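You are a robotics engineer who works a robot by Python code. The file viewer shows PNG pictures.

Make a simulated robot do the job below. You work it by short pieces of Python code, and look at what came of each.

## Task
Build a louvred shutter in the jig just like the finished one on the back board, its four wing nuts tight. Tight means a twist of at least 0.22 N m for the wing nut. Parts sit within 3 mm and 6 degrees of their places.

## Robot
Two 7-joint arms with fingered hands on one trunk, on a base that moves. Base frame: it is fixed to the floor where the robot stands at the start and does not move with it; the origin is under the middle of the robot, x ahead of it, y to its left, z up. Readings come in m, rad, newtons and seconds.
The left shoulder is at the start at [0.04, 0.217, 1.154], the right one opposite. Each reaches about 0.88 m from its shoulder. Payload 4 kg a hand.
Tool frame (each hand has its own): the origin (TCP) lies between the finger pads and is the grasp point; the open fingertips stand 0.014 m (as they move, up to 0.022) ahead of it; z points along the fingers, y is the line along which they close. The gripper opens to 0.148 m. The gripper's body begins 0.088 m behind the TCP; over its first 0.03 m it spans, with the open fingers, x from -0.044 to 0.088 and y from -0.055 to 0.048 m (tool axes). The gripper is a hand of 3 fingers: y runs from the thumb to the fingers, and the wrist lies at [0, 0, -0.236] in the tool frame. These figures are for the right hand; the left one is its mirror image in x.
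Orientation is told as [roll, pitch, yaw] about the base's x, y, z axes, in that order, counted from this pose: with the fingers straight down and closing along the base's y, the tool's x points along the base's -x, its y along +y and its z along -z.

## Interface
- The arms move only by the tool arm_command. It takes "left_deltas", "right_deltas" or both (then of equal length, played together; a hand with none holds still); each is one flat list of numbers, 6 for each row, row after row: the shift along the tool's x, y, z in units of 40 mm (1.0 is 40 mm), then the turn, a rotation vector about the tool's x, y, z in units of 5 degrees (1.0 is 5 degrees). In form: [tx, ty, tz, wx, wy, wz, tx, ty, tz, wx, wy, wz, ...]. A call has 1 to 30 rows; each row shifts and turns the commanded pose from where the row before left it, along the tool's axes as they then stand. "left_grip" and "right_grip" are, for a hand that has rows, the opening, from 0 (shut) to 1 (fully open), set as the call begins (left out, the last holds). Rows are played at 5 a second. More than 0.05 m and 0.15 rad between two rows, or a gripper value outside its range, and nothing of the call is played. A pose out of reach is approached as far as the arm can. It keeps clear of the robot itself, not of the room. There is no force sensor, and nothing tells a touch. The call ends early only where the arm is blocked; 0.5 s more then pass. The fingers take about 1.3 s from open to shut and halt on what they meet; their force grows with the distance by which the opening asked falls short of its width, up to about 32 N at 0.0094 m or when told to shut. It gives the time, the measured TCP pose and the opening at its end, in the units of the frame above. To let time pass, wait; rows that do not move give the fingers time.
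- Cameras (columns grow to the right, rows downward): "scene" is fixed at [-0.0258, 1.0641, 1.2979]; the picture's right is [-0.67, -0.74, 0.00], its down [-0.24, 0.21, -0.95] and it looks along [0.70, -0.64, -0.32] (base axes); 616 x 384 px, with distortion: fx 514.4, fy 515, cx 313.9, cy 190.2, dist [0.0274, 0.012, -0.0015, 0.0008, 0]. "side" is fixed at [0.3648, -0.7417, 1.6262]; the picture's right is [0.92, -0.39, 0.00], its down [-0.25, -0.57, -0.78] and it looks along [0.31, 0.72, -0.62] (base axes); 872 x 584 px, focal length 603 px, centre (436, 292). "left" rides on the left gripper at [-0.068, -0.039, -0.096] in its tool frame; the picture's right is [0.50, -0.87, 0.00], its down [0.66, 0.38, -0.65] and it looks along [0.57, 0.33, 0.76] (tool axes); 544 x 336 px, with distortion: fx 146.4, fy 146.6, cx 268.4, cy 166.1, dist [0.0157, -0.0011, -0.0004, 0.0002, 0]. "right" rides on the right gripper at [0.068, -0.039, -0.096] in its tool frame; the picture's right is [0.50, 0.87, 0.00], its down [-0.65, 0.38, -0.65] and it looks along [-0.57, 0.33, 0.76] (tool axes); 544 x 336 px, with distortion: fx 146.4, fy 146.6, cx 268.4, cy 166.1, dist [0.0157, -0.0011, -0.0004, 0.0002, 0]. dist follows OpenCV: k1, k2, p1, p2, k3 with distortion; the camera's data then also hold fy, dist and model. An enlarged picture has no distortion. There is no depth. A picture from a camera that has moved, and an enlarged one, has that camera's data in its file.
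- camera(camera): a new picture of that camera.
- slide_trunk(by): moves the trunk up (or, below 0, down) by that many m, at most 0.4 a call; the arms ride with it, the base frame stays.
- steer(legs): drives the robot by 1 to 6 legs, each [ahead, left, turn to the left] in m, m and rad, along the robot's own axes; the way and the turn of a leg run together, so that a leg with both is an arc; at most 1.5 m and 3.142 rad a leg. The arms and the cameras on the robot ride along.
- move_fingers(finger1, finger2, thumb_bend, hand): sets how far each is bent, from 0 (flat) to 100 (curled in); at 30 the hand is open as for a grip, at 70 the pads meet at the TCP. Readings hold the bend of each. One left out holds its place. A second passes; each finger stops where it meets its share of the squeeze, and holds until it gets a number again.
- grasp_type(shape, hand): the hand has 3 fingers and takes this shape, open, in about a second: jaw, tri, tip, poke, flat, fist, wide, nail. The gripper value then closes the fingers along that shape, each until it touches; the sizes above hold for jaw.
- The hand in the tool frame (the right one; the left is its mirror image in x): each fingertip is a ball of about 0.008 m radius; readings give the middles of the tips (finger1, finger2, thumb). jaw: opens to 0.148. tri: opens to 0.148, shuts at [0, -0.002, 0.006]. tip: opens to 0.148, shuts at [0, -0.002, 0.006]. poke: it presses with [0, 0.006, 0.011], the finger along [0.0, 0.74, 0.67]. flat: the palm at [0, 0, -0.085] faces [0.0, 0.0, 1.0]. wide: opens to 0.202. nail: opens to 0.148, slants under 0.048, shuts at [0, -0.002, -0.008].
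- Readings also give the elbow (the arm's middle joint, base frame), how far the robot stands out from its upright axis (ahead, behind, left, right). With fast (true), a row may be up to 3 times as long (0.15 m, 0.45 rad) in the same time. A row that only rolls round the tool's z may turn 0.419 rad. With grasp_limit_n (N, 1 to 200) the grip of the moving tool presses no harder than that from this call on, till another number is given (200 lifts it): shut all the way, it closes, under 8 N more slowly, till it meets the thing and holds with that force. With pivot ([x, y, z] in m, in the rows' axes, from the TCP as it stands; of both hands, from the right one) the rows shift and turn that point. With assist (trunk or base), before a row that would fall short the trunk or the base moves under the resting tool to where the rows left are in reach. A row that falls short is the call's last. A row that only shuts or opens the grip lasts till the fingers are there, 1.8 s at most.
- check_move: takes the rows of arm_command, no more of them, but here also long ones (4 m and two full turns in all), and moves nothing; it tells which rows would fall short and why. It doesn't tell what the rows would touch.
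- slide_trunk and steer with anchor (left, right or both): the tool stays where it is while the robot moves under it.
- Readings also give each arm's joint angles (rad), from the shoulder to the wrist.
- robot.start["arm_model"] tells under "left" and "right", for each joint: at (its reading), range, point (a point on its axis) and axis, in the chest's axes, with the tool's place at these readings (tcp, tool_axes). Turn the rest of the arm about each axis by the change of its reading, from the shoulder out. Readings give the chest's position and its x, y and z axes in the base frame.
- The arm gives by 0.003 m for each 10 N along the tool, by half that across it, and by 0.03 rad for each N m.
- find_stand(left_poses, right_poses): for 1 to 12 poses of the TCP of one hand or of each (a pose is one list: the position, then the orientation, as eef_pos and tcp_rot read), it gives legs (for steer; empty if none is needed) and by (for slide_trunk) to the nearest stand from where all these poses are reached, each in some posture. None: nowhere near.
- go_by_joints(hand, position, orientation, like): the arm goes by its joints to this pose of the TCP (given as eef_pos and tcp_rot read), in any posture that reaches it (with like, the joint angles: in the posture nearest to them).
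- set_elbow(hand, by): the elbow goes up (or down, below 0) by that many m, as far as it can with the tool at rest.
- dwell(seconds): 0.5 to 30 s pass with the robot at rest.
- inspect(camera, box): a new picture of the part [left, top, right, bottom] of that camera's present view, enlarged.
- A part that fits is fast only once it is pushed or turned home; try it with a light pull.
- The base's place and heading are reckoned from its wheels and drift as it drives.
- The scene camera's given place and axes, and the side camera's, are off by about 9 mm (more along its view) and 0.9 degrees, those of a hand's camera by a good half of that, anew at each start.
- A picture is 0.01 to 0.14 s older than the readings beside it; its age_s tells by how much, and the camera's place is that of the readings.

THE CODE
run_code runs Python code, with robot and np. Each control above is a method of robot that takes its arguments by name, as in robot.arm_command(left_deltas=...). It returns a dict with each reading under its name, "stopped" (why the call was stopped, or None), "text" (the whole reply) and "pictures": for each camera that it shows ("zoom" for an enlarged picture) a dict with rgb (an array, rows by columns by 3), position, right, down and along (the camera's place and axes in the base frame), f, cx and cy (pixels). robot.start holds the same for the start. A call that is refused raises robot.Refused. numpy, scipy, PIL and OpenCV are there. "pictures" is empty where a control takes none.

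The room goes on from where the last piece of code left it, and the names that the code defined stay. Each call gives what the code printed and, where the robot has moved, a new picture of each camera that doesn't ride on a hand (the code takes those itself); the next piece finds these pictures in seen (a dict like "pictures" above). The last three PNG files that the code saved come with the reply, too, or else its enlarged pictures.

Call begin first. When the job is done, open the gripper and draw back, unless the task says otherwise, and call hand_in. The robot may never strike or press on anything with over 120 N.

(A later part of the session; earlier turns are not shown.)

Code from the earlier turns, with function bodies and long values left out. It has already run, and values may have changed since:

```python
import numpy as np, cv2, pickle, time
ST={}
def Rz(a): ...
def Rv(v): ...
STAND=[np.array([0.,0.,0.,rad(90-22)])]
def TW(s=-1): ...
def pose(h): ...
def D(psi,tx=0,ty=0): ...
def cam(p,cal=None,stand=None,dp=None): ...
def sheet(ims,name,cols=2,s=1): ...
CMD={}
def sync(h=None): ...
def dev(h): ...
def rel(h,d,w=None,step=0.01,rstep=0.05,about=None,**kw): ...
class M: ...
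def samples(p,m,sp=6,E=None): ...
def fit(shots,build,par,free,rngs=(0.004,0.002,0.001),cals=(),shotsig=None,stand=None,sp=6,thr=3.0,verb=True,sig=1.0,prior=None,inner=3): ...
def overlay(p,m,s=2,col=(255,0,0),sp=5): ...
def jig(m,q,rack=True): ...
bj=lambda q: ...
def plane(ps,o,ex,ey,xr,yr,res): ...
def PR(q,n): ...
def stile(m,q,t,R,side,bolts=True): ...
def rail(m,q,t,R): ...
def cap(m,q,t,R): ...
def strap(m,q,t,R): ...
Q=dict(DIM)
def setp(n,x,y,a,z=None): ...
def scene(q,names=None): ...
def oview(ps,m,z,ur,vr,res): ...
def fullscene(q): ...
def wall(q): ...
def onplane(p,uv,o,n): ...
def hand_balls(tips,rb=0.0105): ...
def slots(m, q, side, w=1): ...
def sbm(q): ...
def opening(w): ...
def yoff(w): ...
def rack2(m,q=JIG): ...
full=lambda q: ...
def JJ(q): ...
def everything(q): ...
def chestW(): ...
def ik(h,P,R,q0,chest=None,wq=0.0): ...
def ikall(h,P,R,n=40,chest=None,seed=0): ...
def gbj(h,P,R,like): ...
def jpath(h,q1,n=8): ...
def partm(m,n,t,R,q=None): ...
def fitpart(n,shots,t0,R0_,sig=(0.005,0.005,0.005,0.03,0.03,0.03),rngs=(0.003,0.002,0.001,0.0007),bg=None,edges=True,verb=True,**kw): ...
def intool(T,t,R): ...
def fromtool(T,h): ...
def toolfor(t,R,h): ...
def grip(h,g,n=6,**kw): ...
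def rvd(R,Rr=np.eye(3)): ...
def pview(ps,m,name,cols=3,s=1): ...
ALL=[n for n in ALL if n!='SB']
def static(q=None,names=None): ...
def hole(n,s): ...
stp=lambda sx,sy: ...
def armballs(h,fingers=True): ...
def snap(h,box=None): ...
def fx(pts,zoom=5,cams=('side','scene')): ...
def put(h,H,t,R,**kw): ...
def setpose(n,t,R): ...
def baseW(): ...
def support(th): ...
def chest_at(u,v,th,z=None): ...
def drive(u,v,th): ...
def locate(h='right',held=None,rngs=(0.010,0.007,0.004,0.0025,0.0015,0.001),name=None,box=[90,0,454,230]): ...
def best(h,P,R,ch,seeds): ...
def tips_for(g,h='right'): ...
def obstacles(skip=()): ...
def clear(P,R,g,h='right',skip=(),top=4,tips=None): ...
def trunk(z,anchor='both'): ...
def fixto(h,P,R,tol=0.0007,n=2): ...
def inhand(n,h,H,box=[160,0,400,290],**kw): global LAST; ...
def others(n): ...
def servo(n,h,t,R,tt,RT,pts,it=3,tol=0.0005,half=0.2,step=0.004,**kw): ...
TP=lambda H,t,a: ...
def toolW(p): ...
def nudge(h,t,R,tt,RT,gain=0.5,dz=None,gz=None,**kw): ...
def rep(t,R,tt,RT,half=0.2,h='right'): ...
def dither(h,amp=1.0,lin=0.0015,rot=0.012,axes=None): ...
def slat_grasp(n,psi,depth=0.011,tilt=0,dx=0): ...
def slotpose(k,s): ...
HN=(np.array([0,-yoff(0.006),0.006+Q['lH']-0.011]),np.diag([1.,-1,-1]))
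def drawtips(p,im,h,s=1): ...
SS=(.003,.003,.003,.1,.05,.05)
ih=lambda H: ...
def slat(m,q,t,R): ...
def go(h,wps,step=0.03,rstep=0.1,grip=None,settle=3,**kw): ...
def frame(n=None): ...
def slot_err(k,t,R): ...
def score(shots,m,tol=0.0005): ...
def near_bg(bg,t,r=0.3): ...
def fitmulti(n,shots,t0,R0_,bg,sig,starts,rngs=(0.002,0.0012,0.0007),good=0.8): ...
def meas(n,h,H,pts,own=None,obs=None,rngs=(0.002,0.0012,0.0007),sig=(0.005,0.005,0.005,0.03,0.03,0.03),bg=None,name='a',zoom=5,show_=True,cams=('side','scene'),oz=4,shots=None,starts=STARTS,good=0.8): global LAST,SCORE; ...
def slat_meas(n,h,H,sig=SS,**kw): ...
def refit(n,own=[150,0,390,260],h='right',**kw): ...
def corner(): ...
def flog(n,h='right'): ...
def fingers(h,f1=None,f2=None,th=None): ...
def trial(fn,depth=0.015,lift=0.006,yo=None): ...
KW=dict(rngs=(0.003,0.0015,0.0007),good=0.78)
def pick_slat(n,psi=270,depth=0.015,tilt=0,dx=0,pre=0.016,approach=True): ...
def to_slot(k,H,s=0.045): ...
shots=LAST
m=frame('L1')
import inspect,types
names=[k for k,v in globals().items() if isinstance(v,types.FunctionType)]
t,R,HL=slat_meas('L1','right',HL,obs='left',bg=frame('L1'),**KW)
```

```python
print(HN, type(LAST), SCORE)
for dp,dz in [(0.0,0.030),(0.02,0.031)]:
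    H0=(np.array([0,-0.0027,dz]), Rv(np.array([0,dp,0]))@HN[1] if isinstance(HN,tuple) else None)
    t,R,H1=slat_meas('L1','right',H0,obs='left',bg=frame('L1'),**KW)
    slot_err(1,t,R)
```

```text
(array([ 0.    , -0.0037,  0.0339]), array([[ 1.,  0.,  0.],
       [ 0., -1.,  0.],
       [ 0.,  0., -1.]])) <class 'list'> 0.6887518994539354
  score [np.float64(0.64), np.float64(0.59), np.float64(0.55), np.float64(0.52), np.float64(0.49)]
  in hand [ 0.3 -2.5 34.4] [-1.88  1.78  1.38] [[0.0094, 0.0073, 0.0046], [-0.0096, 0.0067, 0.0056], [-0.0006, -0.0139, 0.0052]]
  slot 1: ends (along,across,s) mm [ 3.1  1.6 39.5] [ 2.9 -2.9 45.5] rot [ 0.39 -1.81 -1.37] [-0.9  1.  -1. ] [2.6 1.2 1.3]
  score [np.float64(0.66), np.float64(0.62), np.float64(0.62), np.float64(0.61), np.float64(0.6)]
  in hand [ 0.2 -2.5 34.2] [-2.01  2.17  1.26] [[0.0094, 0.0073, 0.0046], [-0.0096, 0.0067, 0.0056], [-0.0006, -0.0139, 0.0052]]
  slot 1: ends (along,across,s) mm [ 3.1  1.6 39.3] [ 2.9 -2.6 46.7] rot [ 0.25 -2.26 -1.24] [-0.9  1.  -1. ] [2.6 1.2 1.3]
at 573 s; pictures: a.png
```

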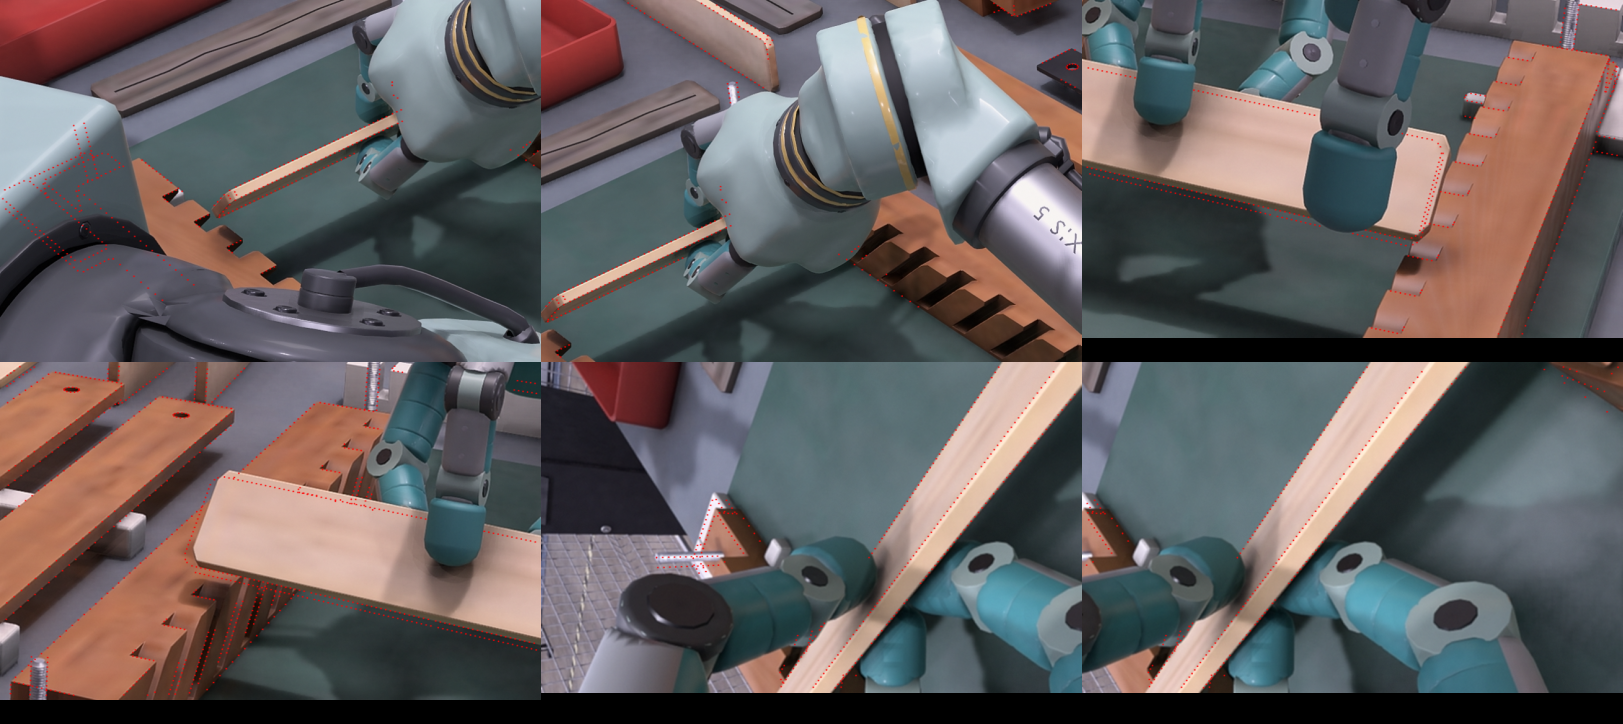

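```python
sh=LAST
print(len(sh), sh[0].keys())
res=[]
for dp,dz in [(0.035,0.0315),(0.045,0.030),(0.025,0.030),(0.06,0.031)]:
    H0=(np.array([0,-0.0027,dz]), Rv(np.array([0,dp,0]))@HN[1])
    print(rvd(H0[1],HN[1]))
    t,R,H1=slat_meas('L1','right',H0,obs='left',bg=frame('L1'),shots=sh,starts=[(0,0,0,0,0,0)],rngs=(0.0015,0.001,0.0007),name='b%d'%len(res))
    slot_err(1,t,R); res.append((SCORE,t,R,H1))
```

```text
Traceback (most recent call last):
  File "code94", line 2, in <module>
    print(len(sh), sh[0].keys())
                   ^^^^^^^^^^
AttributeError: 'list' object has no attribute 'keys'
at 573 s; pictures: none, as the robot has not moved
```

```python
def desc(x,d=0):
    if isinstance(x,(list,tuple)): return [desc(y,d+1) for y in x]
    if isinstance(x,dict): return {k:(v.shape if hasattr(v,'shape') else (v if not isinstance(v,(dict,list,tuple)) else type(v).__name__)) for k,v in x.items()}
    return type(x).__name__
d=desc(LAST); print(len(d)); 
for x in d: print(str(x)[:900])
import dis
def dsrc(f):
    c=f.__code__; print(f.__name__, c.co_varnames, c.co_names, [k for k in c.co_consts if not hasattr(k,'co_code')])
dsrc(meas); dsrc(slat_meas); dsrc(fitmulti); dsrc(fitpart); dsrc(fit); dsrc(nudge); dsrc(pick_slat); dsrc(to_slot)
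```

```text
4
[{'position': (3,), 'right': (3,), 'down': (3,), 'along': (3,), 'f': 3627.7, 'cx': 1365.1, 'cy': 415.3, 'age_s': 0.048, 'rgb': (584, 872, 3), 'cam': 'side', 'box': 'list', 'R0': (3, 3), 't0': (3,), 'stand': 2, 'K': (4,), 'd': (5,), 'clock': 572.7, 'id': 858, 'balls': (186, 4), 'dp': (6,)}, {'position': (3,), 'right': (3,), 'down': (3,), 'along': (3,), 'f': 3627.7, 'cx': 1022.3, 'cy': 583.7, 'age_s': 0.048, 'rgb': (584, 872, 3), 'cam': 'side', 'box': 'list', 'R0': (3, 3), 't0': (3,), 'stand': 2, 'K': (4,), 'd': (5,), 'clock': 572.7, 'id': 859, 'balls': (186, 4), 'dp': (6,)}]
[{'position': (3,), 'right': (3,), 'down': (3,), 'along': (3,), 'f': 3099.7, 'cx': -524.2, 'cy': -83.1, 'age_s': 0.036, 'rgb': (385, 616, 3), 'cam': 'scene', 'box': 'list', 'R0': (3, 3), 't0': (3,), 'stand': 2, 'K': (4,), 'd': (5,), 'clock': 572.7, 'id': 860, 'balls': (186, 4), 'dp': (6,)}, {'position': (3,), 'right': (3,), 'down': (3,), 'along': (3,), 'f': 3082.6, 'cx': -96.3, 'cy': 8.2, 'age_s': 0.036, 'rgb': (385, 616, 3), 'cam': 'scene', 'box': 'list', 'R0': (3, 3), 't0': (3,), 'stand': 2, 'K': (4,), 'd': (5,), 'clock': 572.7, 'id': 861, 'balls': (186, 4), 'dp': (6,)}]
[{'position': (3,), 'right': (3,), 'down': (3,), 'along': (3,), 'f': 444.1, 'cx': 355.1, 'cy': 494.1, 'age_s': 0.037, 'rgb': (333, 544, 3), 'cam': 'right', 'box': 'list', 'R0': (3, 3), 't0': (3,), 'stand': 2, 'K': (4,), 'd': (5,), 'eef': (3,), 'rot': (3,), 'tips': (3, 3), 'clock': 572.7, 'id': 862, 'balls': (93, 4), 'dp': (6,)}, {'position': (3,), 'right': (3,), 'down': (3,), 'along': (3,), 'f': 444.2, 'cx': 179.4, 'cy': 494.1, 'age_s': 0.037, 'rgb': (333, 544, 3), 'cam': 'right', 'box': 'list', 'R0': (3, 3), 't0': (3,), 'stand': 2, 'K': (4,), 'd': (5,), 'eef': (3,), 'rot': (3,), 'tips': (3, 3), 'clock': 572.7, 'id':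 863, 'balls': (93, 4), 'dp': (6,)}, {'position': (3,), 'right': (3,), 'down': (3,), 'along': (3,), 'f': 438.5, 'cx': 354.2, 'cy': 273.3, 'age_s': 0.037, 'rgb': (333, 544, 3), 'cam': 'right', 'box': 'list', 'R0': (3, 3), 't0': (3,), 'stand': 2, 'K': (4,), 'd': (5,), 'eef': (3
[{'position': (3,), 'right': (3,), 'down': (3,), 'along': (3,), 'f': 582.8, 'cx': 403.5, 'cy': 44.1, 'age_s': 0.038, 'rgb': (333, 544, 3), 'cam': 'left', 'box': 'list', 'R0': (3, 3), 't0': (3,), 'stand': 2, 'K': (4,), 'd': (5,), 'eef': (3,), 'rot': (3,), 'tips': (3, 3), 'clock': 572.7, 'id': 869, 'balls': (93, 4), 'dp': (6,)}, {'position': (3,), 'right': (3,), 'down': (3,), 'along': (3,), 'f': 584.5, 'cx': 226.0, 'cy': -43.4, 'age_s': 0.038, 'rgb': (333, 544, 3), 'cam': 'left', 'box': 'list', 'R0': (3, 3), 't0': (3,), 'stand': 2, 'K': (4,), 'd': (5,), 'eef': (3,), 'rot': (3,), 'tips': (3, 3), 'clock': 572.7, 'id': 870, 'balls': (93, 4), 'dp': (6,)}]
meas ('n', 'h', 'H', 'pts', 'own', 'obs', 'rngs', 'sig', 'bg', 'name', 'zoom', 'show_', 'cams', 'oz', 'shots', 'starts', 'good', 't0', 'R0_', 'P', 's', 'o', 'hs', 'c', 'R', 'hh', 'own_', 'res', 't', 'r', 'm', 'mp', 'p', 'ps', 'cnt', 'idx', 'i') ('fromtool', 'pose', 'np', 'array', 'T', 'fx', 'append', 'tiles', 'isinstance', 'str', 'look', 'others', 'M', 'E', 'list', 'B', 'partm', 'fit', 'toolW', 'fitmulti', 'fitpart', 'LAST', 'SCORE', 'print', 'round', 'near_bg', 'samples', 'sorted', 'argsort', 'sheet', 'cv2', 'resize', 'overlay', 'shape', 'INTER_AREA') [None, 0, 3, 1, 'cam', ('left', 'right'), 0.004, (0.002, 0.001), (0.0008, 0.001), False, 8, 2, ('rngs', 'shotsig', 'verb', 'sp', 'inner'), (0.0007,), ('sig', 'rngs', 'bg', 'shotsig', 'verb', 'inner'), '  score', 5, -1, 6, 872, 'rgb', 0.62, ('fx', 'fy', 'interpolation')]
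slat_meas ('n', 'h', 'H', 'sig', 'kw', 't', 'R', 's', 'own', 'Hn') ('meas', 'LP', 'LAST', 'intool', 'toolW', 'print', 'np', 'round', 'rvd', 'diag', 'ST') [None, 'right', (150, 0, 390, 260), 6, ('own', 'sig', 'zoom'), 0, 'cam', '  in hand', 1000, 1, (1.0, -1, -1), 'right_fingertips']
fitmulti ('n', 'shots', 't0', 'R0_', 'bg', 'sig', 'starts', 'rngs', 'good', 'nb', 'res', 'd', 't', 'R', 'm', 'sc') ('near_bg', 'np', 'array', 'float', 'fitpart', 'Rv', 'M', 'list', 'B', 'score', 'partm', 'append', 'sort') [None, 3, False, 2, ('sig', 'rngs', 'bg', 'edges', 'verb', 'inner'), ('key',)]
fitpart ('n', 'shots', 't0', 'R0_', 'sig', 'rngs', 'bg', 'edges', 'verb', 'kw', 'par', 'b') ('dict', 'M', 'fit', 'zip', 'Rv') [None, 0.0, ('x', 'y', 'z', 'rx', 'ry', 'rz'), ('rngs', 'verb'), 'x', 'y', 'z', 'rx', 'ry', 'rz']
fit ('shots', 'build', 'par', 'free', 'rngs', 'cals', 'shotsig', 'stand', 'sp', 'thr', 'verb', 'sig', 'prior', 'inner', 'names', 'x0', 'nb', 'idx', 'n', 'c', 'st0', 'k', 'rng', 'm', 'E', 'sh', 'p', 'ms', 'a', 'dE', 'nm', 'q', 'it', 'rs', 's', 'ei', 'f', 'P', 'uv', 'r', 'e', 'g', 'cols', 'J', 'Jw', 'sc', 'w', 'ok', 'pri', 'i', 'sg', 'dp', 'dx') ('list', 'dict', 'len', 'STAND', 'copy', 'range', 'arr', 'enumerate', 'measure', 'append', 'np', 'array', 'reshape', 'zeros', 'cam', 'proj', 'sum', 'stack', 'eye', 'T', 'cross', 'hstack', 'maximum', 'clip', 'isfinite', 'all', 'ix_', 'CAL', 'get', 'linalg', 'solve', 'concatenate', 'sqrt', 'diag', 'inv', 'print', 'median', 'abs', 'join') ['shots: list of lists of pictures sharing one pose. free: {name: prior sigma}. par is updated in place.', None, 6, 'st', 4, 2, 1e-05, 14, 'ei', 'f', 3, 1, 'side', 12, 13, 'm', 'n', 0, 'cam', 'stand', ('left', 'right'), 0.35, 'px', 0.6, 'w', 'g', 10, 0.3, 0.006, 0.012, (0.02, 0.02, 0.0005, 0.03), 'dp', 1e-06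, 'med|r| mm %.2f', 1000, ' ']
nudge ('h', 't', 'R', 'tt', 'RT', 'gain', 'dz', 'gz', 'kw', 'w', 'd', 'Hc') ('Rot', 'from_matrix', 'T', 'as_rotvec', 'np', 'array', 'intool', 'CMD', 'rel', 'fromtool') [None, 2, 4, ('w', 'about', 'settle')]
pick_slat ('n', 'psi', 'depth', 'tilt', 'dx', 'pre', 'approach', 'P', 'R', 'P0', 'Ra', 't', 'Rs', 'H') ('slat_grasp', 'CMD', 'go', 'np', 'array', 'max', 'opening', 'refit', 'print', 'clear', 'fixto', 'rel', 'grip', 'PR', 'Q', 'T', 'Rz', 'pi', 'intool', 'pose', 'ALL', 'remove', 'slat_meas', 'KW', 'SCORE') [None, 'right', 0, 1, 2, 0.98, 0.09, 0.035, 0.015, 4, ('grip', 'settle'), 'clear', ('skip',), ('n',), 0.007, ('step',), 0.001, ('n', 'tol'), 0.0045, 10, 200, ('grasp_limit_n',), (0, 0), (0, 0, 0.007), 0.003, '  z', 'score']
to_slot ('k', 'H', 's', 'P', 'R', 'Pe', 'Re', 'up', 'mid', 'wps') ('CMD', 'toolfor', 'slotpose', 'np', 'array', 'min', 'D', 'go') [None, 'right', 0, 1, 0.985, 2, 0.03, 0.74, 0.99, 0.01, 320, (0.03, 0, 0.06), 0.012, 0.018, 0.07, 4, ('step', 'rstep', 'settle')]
at 573 s; pictures: none, as the robot has not moved
```

```python
import time
def resfit(n,t0,R0_,shots,bg,sig=SS,grid_=None,good=0.82,top=5,rngs=(0.002,0.0012,0.0007),name='a',h='right'):
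    # coarse scoring over a grid in the part frame, then local fits of the best few
    if grid_ is None:
        grid_=[(0,dy,dz,0,py,rz) for dz in (-0.004,-0.002,0,0.002,0.004,0.006) for py in (-0.04,-0.02,0,0.02,0.04) for dy in (-0.0015,0,0.0015) for rz in (0,)]
    nb=near_bg(bg,t0)
    sc=[]
    for g in grid_:
        t=t0+R0_@np.array(g[:3]); R=R0_@Rv(np.array(g[3:],float))
        m=M(); m.B=list(nb.B); partm(m,n,t,R)
        sc.append((score(shots,m,0.001),t,R))
    sc.sort(key=lambda x:-x[0])
    out=[]
    for s,t,R in sc[:top]:
        r=fitmulti(n,shots,t,R,bg,sig,[(0,0,0,0,0,0)],rngs,good)
        out.append(r)
    return sc[:top],out
t0=time.time()
m=M(); nb=near_bg(frame('L1'),t); m.B=list(nb.B); partm(m,'L1',t,R); print(score(LAST,m,0.001),time.time()-t0)
t0=time.time()
r=fitmulti('L1',LAST,t,R,frame('L1'),SS,[(0,0,0,0,0,0)],(0.002,0.0012,0.0007),0.8); print(desc(r),time.time()-t0)
```

```text
0.749553816235707 0.33739662170410156
[['float64', 'ndarray', 'ndarray']] 0.9308621883392334
at 573 s; pictures: none, as the robot has not moved
```

```python
def showfit(n,t,R,shots,bg,name='a',s=0.62):
    m=M(); nb=near_bg(bg,t); m.E=list(nb.E); m.B=list(nb.B); partm(m,n,t,R)
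    mp=M(); partm(mp,n,t,R)
    ps=[p for sh in shots for p in sh]
    cnt=[len(samples(p,mp)['uv']) if isinstance(samples(p,mp),dict) and 'uv' in samples(p,mp) else 0 for p in ps]
    return cnt
sc,out=resfit('L1',t,R,LAST,frame('L1'))
print([round(x[0],2) for x in sc])
for r in out:
    print(round(r[0][0],3)); slot_err(1,r[0][1],r[0][2])
print(desc(samples(LAST[0][0],m)))
```

```text
[np.float64(0.75), np.float64(0.73), np.float64(0.72), np.float64(0.69), np.float64(0.68)]
0.693
  slot 1: ends (along,across,s) mm [ 3.1  1.6 39.3] [ 2.9 -2.6 46.7] rot [ 0.28 -2.23 -1.27] [-0.9  1.  -1. ] [2.6 1.2 1.3]
0.674
  slot 1: ends (along,across,s) mm [ 3.1  1.4 38.6] [ 2.9 -2.4 47.5] rot [ 0.15 -2.68 -1.14] [-0.9  1.  -1. ] [2.6 1.2 1.3]
0.62
  slot 1: ends (along,across,s) mm [ 2.4  1.4 41.4] [ 2.2 -1.9 49. ] rot [-0.04 -2.3  -1.  ] [-0.9  1.  -1. ] [2.6 1.2 1.3]
0.692
  slot 1: ends (along,across,s) mm [ 3.1  1.7 39.6] [ 2.9 -2.7 46.2] rot [ 0.34 -2.   -1.32] [-0.9  1.  -1. ] [2.6 1.2 1.3]
0.571
  slot 1: ends (along,across,s) mm [ 3.  2. 39.] [ 2.6 -1.9 50.5] rot [ 0.92 -3.46 -1.15] [-0.9  1.  -1. ] [2.6 1.2 1.3]
{'ei': (151,), 'f': (151,), 'P': (151, 3), 'side': (151, 3), 'uv': (151, 2), 'tv': (151, 2), 'n': (151, 2), 'w': (151,), 'px': (151,), 'tl': (151,)}
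at 573 s; pictures: none, as the robot has not moved
```

```python
for sh in LAST: print(sh[0]['cam'],np.round(sh[0]['dp']*1000,1))
t,R=out[2][0][1],out[2][0][2]
m=M(); nb=near_bg(frame('L1'),t); m.E=list(nb.E); m.B=list(nb.B); partm(m,'L1',t,R)
sheet([overlay(p,m,s=1.3 if p['cam']!='side' else 0.92) for p in [LAST[0][0],LAST[1][0],LAST[1][1],LAST[3][0],LAST[3][1],LAST[2][2]]],'a',cols=2)
```

```text
side [ 0. -0. -0. -0. -0.  0.]
scene [-0. -0. -0. -0.  0. -0.]
right [ 0.6 -0.3  0.5  1.2 -1.1 -1.7]
left [-1.2 -1.7  0.6  1.6 -0.7  0. ]
at 573 s; pictures: a.png
```

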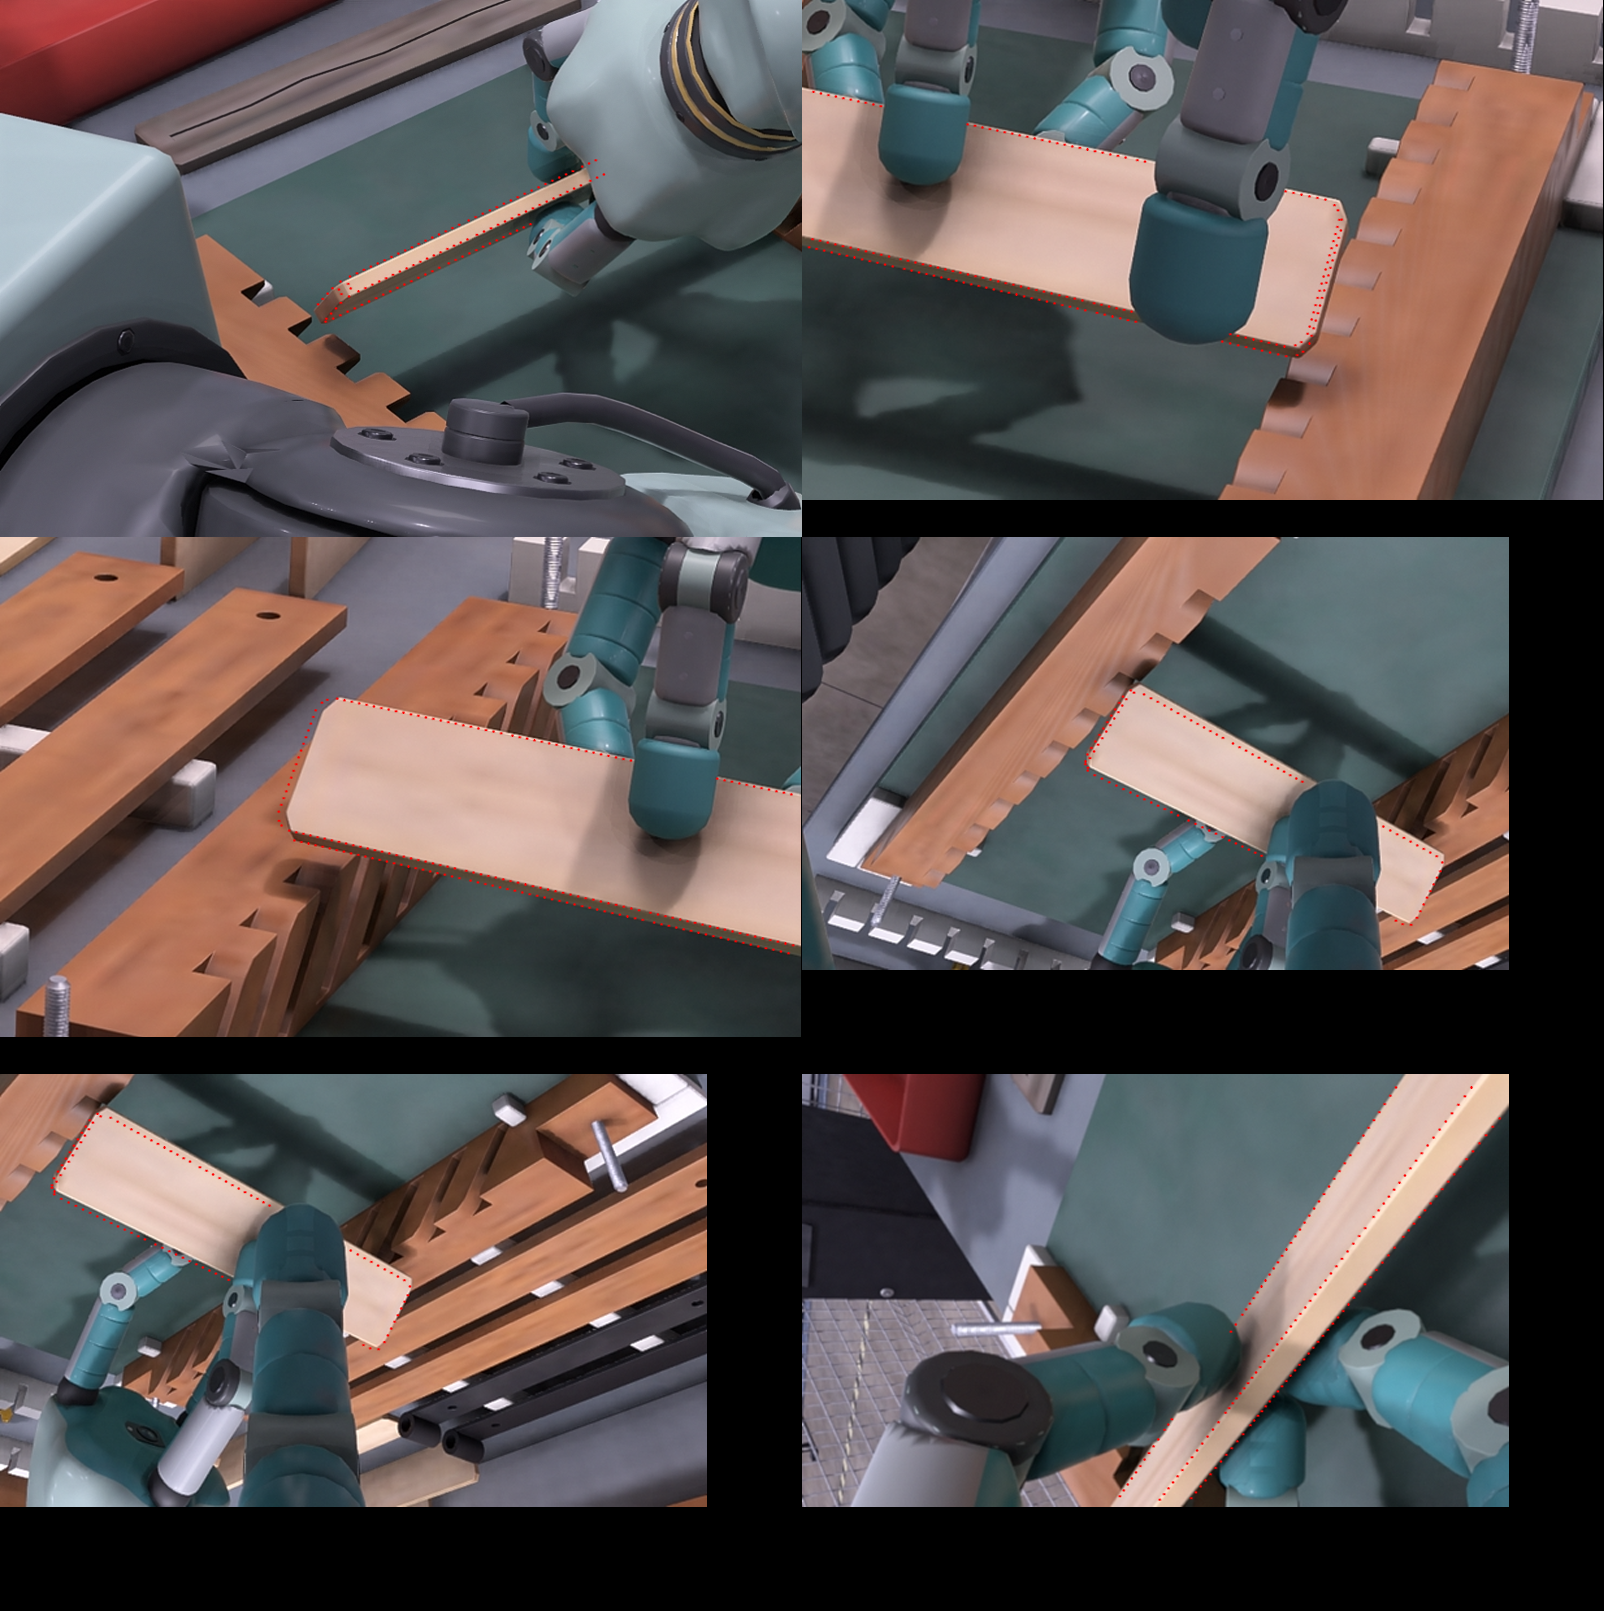

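```python
bgm=frame('L1')
for sub in ([0,1],[0,1,2],[1,2]):
    S=[LAST[i] for i in sub]
    r=fitmulti('L1',S,t-R@np.array([0.0015,0,0]),R,bgm,SS,[(0,0,0,0,0,0),(0,-0.002,0,0,0,0),(0,0,0.002,0,0,0)],(0.003,0.0015,0.0007),0.99)
    print(sub,[round(x[0],2) for x in r]); slot_err(1,r[0][1],r[0][2])
t,R=r[0][1],r[0][2]
m=M(); m.E=list(bgm.E); m.B=list(bgm.B); partm(m,'L1',t,R)
sheet([overlay(p,m,s=1.45 if p['cam']!='scene' else 1.3) for p in [LAST[1][0],LAST[1][1],LAST[3][0],LAST[3][1],LAST[2][2],LAST[2][0]]],'a',cols=2)
```

```text
[0, 1] [np.float64(0.89), np.float64(0.89), np.float64(0.74)]
  slot 1: ends (along,across,s) mm [ 0.8  0.7 41.9] [ 0.6 -3.1 49.7] rot [-0.39 -2.35 -1.14] [-0.9  1.  -1. ] [2.6 1.2 1.3]
[0, 1, 2] [np.float64(0.75), np.float64(0.75), np.float64(0.71)]
  slot 1: ends (along,across,s) mm [ 0.9  1.4 41. ] [ 0.7 -1.8 49.4] rot [-0.2  -2.54 -0.95] [-0.9  1.  -1. ] [2.6 1.2 1.3]
[1, 2] [np.float64(0.86), np.float64(0.85), np.float64(0.78)]
  slot 1: ends (along,across,s) mm [ 0.9  2.1 41.4] [ 0.7 -2.  49.1] rot [-0.15 -2.32 -1.24] [-0.9  1.  -1. ] [2.6 1.2 1.3]
at 573 s; pictures: a.png
```

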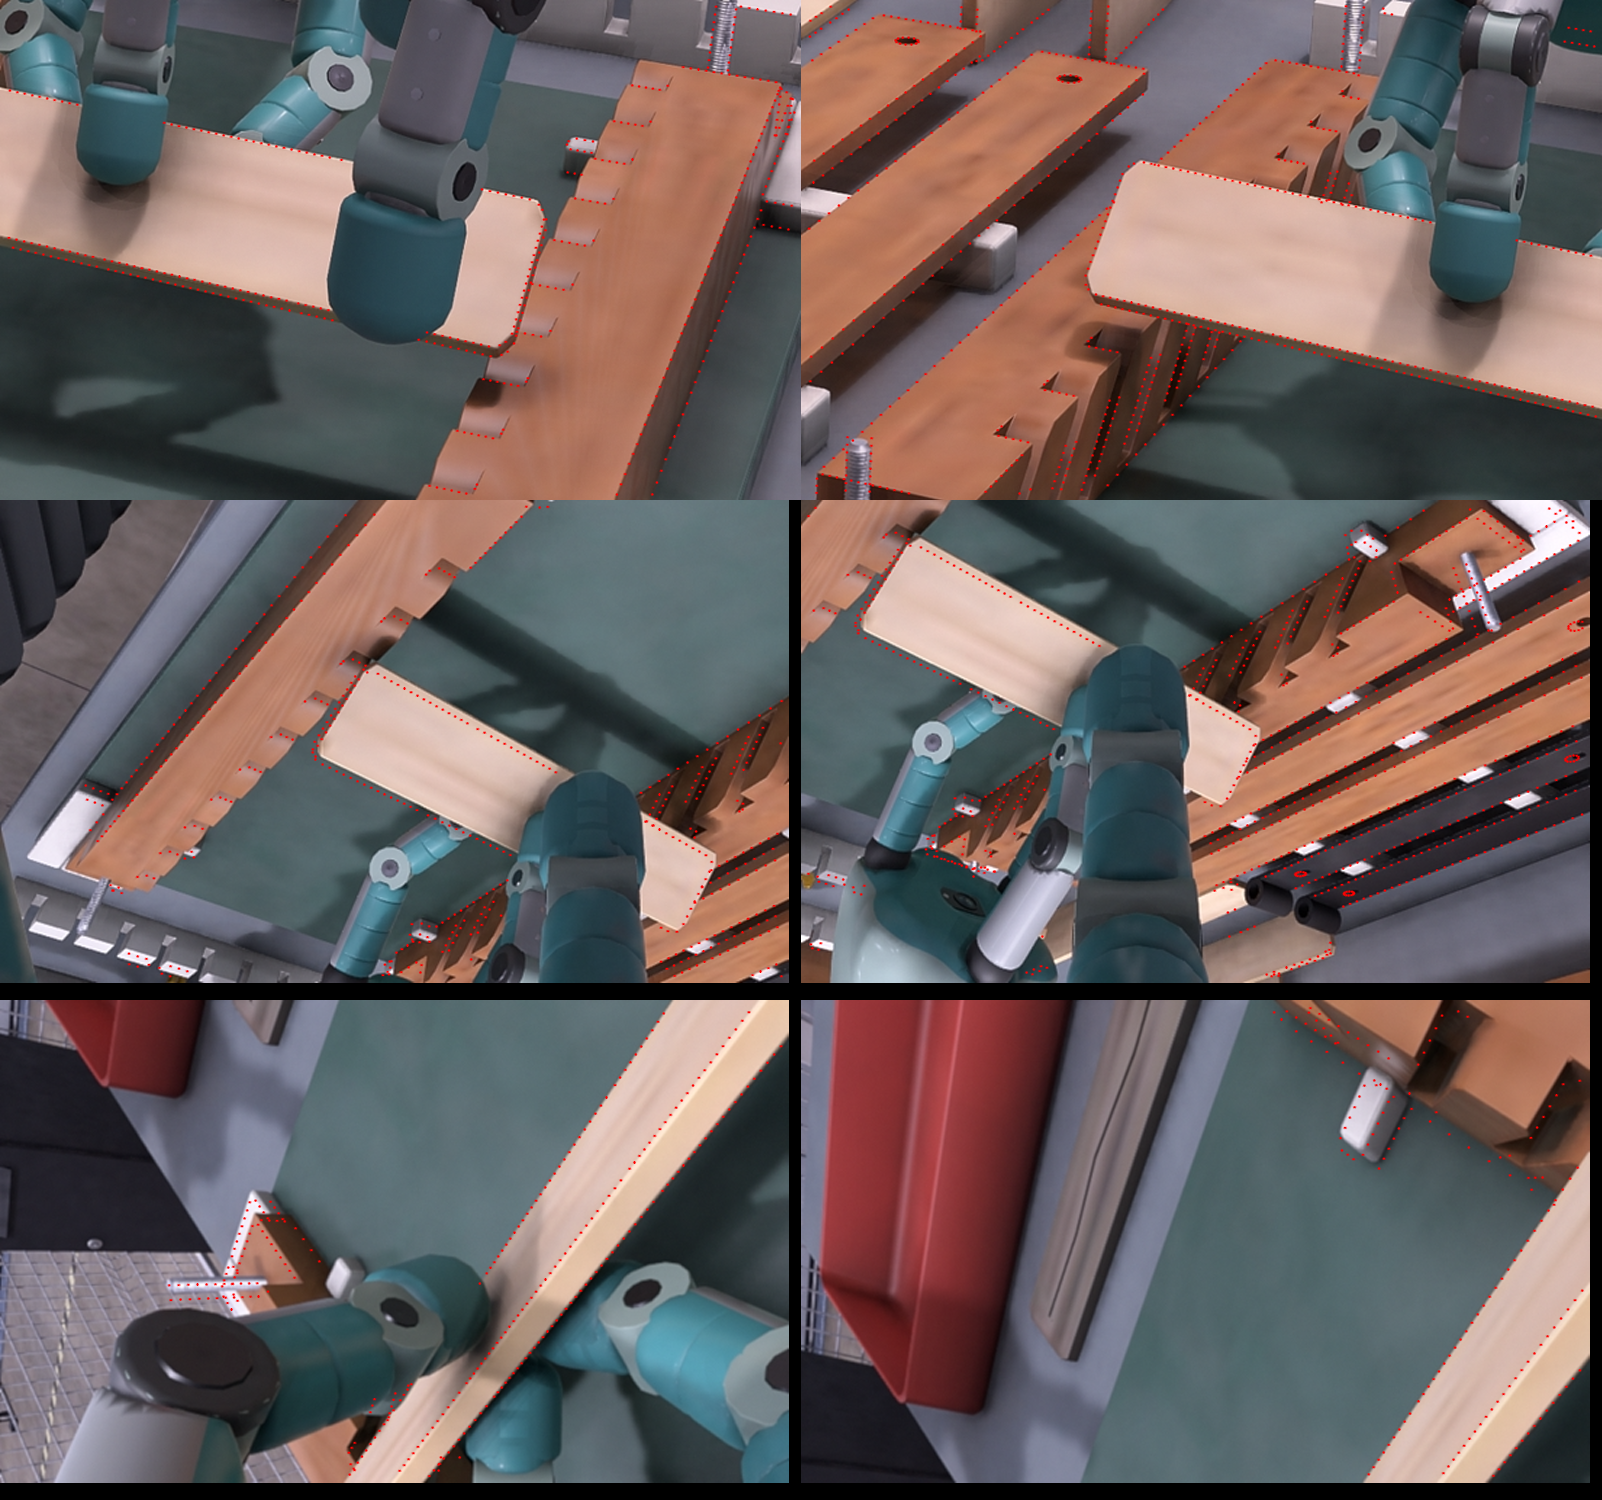

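```python
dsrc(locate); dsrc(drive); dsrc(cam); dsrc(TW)
print(STAND, baseW())
r=fitmulti('L1',LAST[:2],t,R,bgm,SS,[(0,0,0,0,0,0)],(0.003,0.0015,0.0007),0.99); tW,RW=r[0][1],r[0][2]
setpose_=setpose
print(locate('left',held=None,name='a'))
print(STAND, baseW())
```

```text
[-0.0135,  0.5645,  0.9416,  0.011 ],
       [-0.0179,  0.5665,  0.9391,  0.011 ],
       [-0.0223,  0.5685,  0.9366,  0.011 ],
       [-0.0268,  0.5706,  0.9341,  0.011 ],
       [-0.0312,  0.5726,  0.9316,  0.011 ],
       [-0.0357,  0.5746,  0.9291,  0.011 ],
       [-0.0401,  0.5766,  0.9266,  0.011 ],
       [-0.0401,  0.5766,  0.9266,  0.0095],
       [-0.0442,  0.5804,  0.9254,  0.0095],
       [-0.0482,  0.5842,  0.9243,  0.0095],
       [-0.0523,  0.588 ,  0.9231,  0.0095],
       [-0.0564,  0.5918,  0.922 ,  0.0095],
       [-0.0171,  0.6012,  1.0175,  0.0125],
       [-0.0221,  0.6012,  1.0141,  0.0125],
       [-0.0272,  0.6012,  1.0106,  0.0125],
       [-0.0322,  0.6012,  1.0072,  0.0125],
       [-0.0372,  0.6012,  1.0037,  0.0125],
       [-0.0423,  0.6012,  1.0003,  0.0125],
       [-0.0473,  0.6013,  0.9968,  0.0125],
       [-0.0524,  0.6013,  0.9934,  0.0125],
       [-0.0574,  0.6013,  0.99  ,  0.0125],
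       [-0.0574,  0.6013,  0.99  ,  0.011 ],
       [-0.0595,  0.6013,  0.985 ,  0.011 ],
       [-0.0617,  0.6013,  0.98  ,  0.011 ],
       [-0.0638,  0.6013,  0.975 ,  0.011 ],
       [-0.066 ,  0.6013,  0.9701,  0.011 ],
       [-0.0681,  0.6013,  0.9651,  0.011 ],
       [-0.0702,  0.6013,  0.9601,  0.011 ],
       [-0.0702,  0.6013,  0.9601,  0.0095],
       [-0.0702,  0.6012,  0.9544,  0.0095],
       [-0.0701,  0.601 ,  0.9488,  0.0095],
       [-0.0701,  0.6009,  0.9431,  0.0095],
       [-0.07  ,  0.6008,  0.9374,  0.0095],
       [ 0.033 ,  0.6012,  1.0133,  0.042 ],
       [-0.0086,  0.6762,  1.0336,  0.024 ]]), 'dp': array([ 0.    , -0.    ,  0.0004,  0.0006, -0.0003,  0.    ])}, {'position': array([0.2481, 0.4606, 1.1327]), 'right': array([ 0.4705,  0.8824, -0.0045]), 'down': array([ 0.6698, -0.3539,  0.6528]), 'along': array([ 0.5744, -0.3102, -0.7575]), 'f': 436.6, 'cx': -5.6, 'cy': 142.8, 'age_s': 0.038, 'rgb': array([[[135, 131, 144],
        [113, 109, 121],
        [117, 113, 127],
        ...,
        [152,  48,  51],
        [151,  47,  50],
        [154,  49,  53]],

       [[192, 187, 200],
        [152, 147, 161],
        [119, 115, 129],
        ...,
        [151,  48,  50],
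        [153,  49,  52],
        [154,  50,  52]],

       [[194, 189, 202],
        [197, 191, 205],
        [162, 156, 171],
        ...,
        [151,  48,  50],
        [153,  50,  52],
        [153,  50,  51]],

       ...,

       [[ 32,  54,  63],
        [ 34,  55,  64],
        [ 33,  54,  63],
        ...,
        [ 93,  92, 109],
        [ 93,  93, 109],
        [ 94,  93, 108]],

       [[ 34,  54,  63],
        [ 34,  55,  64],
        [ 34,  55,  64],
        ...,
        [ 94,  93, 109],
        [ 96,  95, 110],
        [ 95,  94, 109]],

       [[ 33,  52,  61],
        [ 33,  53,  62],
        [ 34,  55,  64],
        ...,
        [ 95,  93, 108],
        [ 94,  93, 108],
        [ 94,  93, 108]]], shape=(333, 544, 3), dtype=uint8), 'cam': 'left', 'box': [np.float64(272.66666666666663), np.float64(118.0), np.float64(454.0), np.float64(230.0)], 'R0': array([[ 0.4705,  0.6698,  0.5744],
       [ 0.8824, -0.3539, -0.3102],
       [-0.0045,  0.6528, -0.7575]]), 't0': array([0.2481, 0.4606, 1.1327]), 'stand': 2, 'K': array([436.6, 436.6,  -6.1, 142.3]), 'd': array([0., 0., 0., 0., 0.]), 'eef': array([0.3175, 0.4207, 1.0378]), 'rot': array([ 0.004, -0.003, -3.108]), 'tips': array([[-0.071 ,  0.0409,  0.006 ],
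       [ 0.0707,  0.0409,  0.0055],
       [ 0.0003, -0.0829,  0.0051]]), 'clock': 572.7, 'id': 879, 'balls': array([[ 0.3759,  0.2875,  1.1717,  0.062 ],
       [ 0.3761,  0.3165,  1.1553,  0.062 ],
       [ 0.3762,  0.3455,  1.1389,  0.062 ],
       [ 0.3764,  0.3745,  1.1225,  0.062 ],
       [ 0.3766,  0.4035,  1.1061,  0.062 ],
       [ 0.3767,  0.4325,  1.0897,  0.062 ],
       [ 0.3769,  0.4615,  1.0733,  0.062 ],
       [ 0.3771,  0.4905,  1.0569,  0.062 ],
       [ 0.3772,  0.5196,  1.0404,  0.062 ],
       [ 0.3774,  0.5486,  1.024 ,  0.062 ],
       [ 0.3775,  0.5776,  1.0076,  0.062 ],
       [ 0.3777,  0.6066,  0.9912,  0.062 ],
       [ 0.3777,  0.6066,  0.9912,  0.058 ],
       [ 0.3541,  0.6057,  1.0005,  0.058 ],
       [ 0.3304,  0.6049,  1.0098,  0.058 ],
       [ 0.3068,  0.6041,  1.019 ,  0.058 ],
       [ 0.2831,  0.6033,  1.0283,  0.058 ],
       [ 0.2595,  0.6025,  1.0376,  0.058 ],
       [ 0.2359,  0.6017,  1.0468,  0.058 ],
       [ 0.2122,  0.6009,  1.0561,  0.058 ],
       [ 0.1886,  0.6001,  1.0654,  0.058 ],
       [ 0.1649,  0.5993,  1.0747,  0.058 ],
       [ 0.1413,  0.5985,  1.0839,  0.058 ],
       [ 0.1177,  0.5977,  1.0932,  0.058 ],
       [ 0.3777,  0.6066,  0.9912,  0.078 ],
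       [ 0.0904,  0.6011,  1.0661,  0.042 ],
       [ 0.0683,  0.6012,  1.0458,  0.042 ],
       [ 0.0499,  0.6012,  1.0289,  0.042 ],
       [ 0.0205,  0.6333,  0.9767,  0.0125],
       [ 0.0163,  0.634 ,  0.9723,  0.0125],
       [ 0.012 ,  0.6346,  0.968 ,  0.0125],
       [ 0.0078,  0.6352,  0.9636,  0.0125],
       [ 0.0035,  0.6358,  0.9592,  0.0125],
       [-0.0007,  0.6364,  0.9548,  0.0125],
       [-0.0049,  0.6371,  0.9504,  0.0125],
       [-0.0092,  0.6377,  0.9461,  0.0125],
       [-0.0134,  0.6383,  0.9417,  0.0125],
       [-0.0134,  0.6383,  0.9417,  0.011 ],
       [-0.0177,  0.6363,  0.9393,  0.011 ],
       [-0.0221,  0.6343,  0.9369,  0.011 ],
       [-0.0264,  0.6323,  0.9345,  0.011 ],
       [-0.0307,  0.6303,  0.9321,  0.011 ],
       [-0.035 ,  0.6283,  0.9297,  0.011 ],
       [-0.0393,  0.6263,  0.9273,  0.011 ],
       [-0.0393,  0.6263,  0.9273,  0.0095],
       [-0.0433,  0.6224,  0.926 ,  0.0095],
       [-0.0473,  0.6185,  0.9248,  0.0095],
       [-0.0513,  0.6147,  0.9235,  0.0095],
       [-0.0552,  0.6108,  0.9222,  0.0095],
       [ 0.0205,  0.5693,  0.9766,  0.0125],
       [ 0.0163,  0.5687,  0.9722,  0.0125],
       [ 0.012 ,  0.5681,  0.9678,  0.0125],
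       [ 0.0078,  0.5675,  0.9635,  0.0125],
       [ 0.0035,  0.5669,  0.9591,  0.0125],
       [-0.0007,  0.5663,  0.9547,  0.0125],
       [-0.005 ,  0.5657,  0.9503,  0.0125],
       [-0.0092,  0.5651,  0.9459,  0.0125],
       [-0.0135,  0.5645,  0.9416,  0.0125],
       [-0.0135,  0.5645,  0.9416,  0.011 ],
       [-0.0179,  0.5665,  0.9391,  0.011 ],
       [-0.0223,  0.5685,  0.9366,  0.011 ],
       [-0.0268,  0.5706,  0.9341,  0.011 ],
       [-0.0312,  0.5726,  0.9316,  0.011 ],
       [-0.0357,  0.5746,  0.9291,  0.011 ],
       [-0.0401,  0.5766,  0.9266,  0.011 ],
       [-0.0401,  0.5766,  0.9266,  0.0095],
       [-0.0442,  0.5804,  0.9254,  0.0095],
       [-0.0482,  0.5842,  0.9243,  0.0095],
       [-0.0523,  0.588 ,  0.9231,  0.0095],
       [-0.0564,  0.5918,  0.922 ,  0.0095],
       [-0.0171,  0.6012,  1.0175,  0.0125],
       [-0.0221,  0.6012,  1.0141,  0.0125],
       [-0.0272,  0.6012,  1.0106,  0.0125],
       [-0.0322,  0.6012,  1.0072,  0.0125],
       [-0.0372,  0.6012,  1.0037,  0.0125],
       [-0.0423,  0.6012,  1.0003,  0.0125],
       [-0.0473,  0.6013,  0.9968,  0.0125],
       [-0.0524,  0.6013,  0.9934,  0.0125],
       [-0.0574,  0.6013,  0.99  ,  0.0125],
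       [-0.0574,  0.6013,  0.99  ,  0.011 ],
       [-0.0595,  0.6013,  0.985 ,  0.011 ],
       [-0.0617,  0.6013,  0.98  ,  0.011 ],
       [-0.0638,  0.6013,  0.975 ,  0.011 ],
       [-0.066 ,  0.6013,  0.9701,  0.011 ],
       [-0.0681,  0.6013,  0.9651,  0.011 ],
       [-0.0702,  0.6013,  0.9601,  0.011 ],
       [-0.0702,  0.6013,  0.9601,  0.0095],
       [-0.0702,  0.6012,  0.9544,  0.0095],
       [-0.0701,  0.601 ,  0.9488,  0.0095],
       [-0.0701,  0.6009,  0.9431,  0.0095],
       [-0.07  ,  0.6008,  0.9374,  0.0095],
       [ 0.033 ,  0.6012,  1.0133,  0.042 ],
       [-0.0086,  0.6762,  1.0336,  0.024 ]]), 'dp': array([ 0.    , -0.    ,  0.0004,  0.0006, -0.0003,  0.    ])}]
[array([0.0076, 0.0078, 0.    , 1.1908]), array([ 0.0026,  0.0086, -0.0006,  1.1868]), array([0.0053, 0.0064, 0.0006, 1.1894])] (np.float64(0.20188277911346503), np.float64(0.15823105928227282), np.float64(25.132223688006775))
at 573 s; pictures: a.png
```

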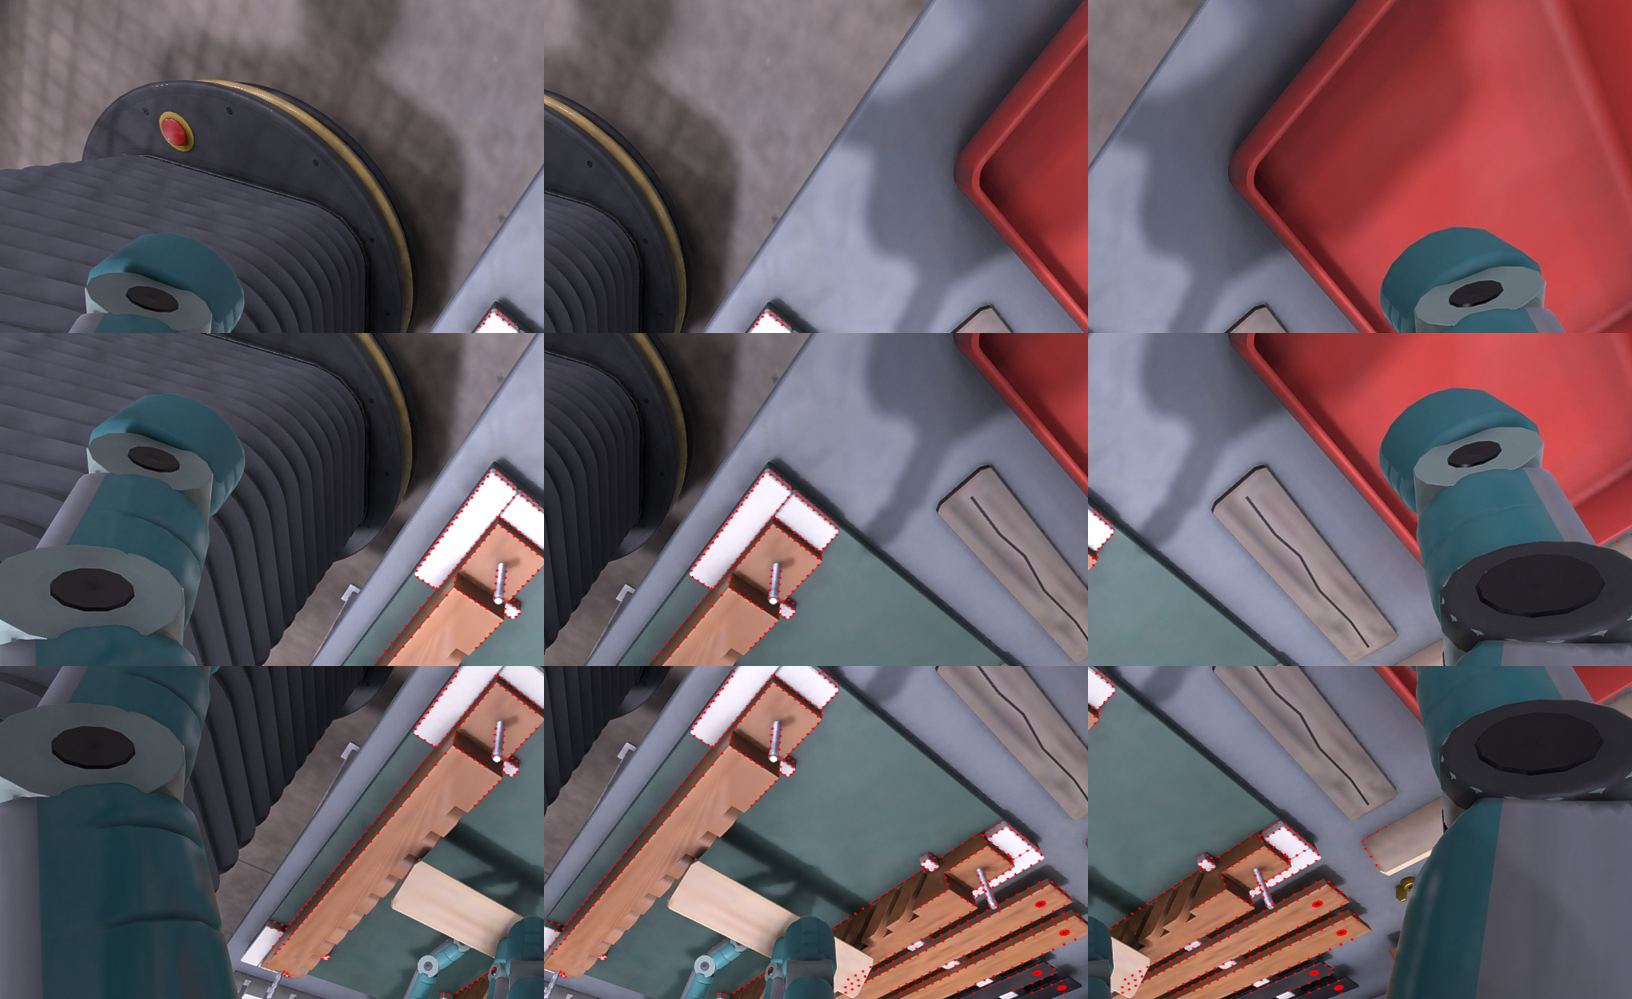

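```python
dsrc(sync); print(dev('right'))
HL=intool(pose('right'),tW,RW)
t,R,HL=slat_meas('L1','right',HL,obs='left',bg=frame('L1'),**KW)
slot_err(1,t,R)
for sh in LAST: print(sh[0]['cam'],np.round(sh[0]['dp']*1000,1))
```

```text
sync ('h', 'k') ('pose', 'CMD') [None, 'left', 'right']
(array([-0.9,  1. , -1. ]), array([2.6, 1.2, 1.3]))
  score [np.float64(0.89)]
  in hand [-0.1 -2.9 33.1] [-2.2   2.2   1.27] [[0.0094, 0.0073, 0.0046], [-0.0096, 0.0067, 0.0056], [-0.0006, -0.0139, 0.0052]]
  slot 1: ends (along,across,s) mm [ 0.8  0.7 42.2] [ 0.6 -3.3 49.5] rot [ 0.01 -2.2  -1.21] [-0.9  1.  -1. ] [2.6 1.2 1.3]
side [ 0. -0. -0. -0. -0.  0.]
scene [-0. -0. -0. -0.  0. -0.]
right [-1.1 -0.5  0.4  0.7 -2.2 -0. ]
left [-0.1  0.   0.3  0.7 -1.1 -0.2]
at 573 s; pictures: a.png
```

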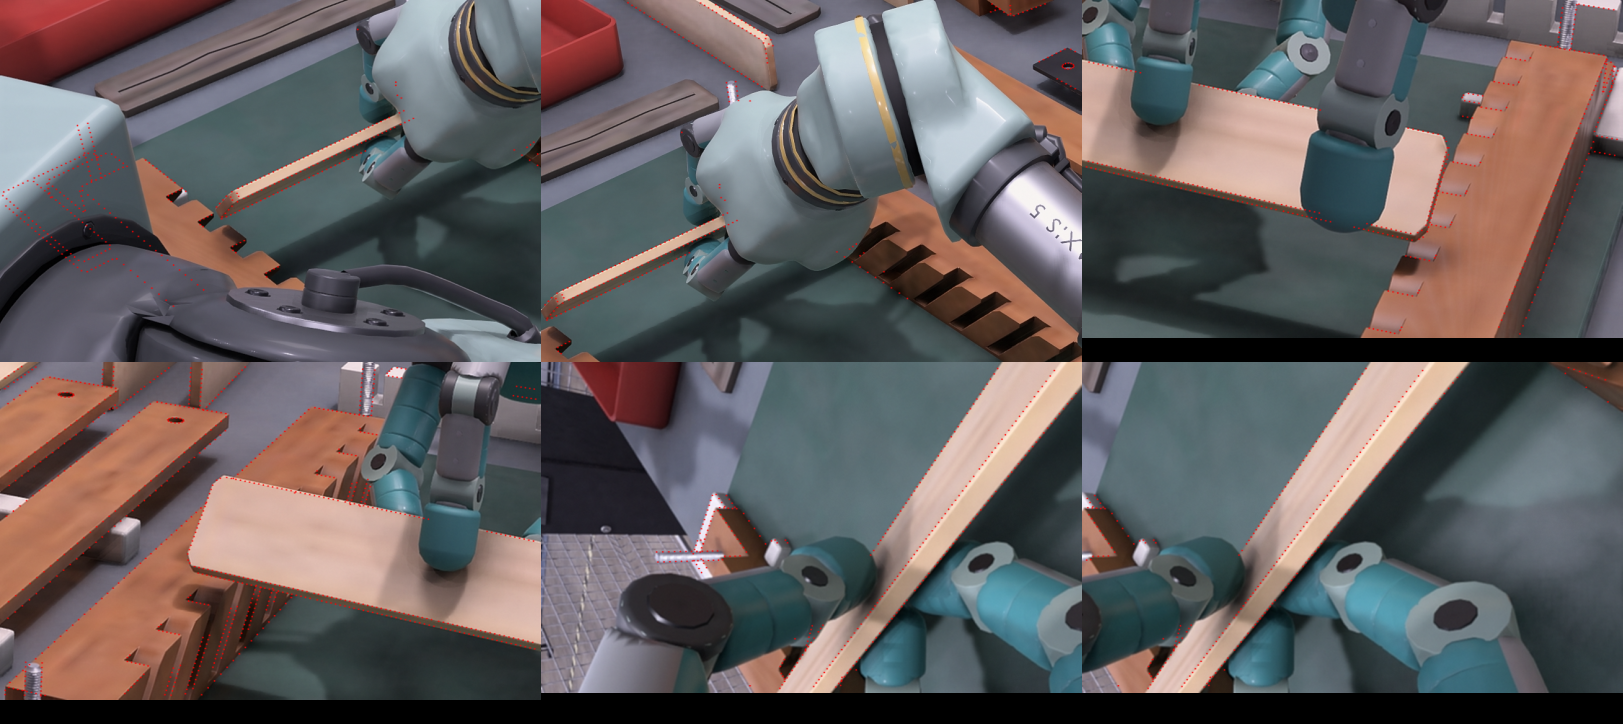

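```python
tt,RT=slotpose(1,0.040)
nudge('right',t,R,tt,RT,gain=0.9)
t,R,HL=slat_meas('L1','right',HL,obs='left',bg=frame('L1'),**KW)
slot_err(1,t,R)
```

```text
score [np.float64(0.87)]
  in hand [-0.1 -2.9 33.1] [-2.22  2.15  1.29] [[0.0094, 0.0073, 0.0046], [-0.0096, 0.0067, 0.0056], [-0.0006, -0.0139, 0.0052]]
  slot 1: ends (along,across,s) mm [ 0.8  0.1 40.5] [ 0.8 -1.  41.5] rot [ 0.14 -0.3  -0.33] [ 0.7  0.8 -0.4] [ 3.4  3.2 -2.7]
at 574 s; pictures: scene, side, a.png
```

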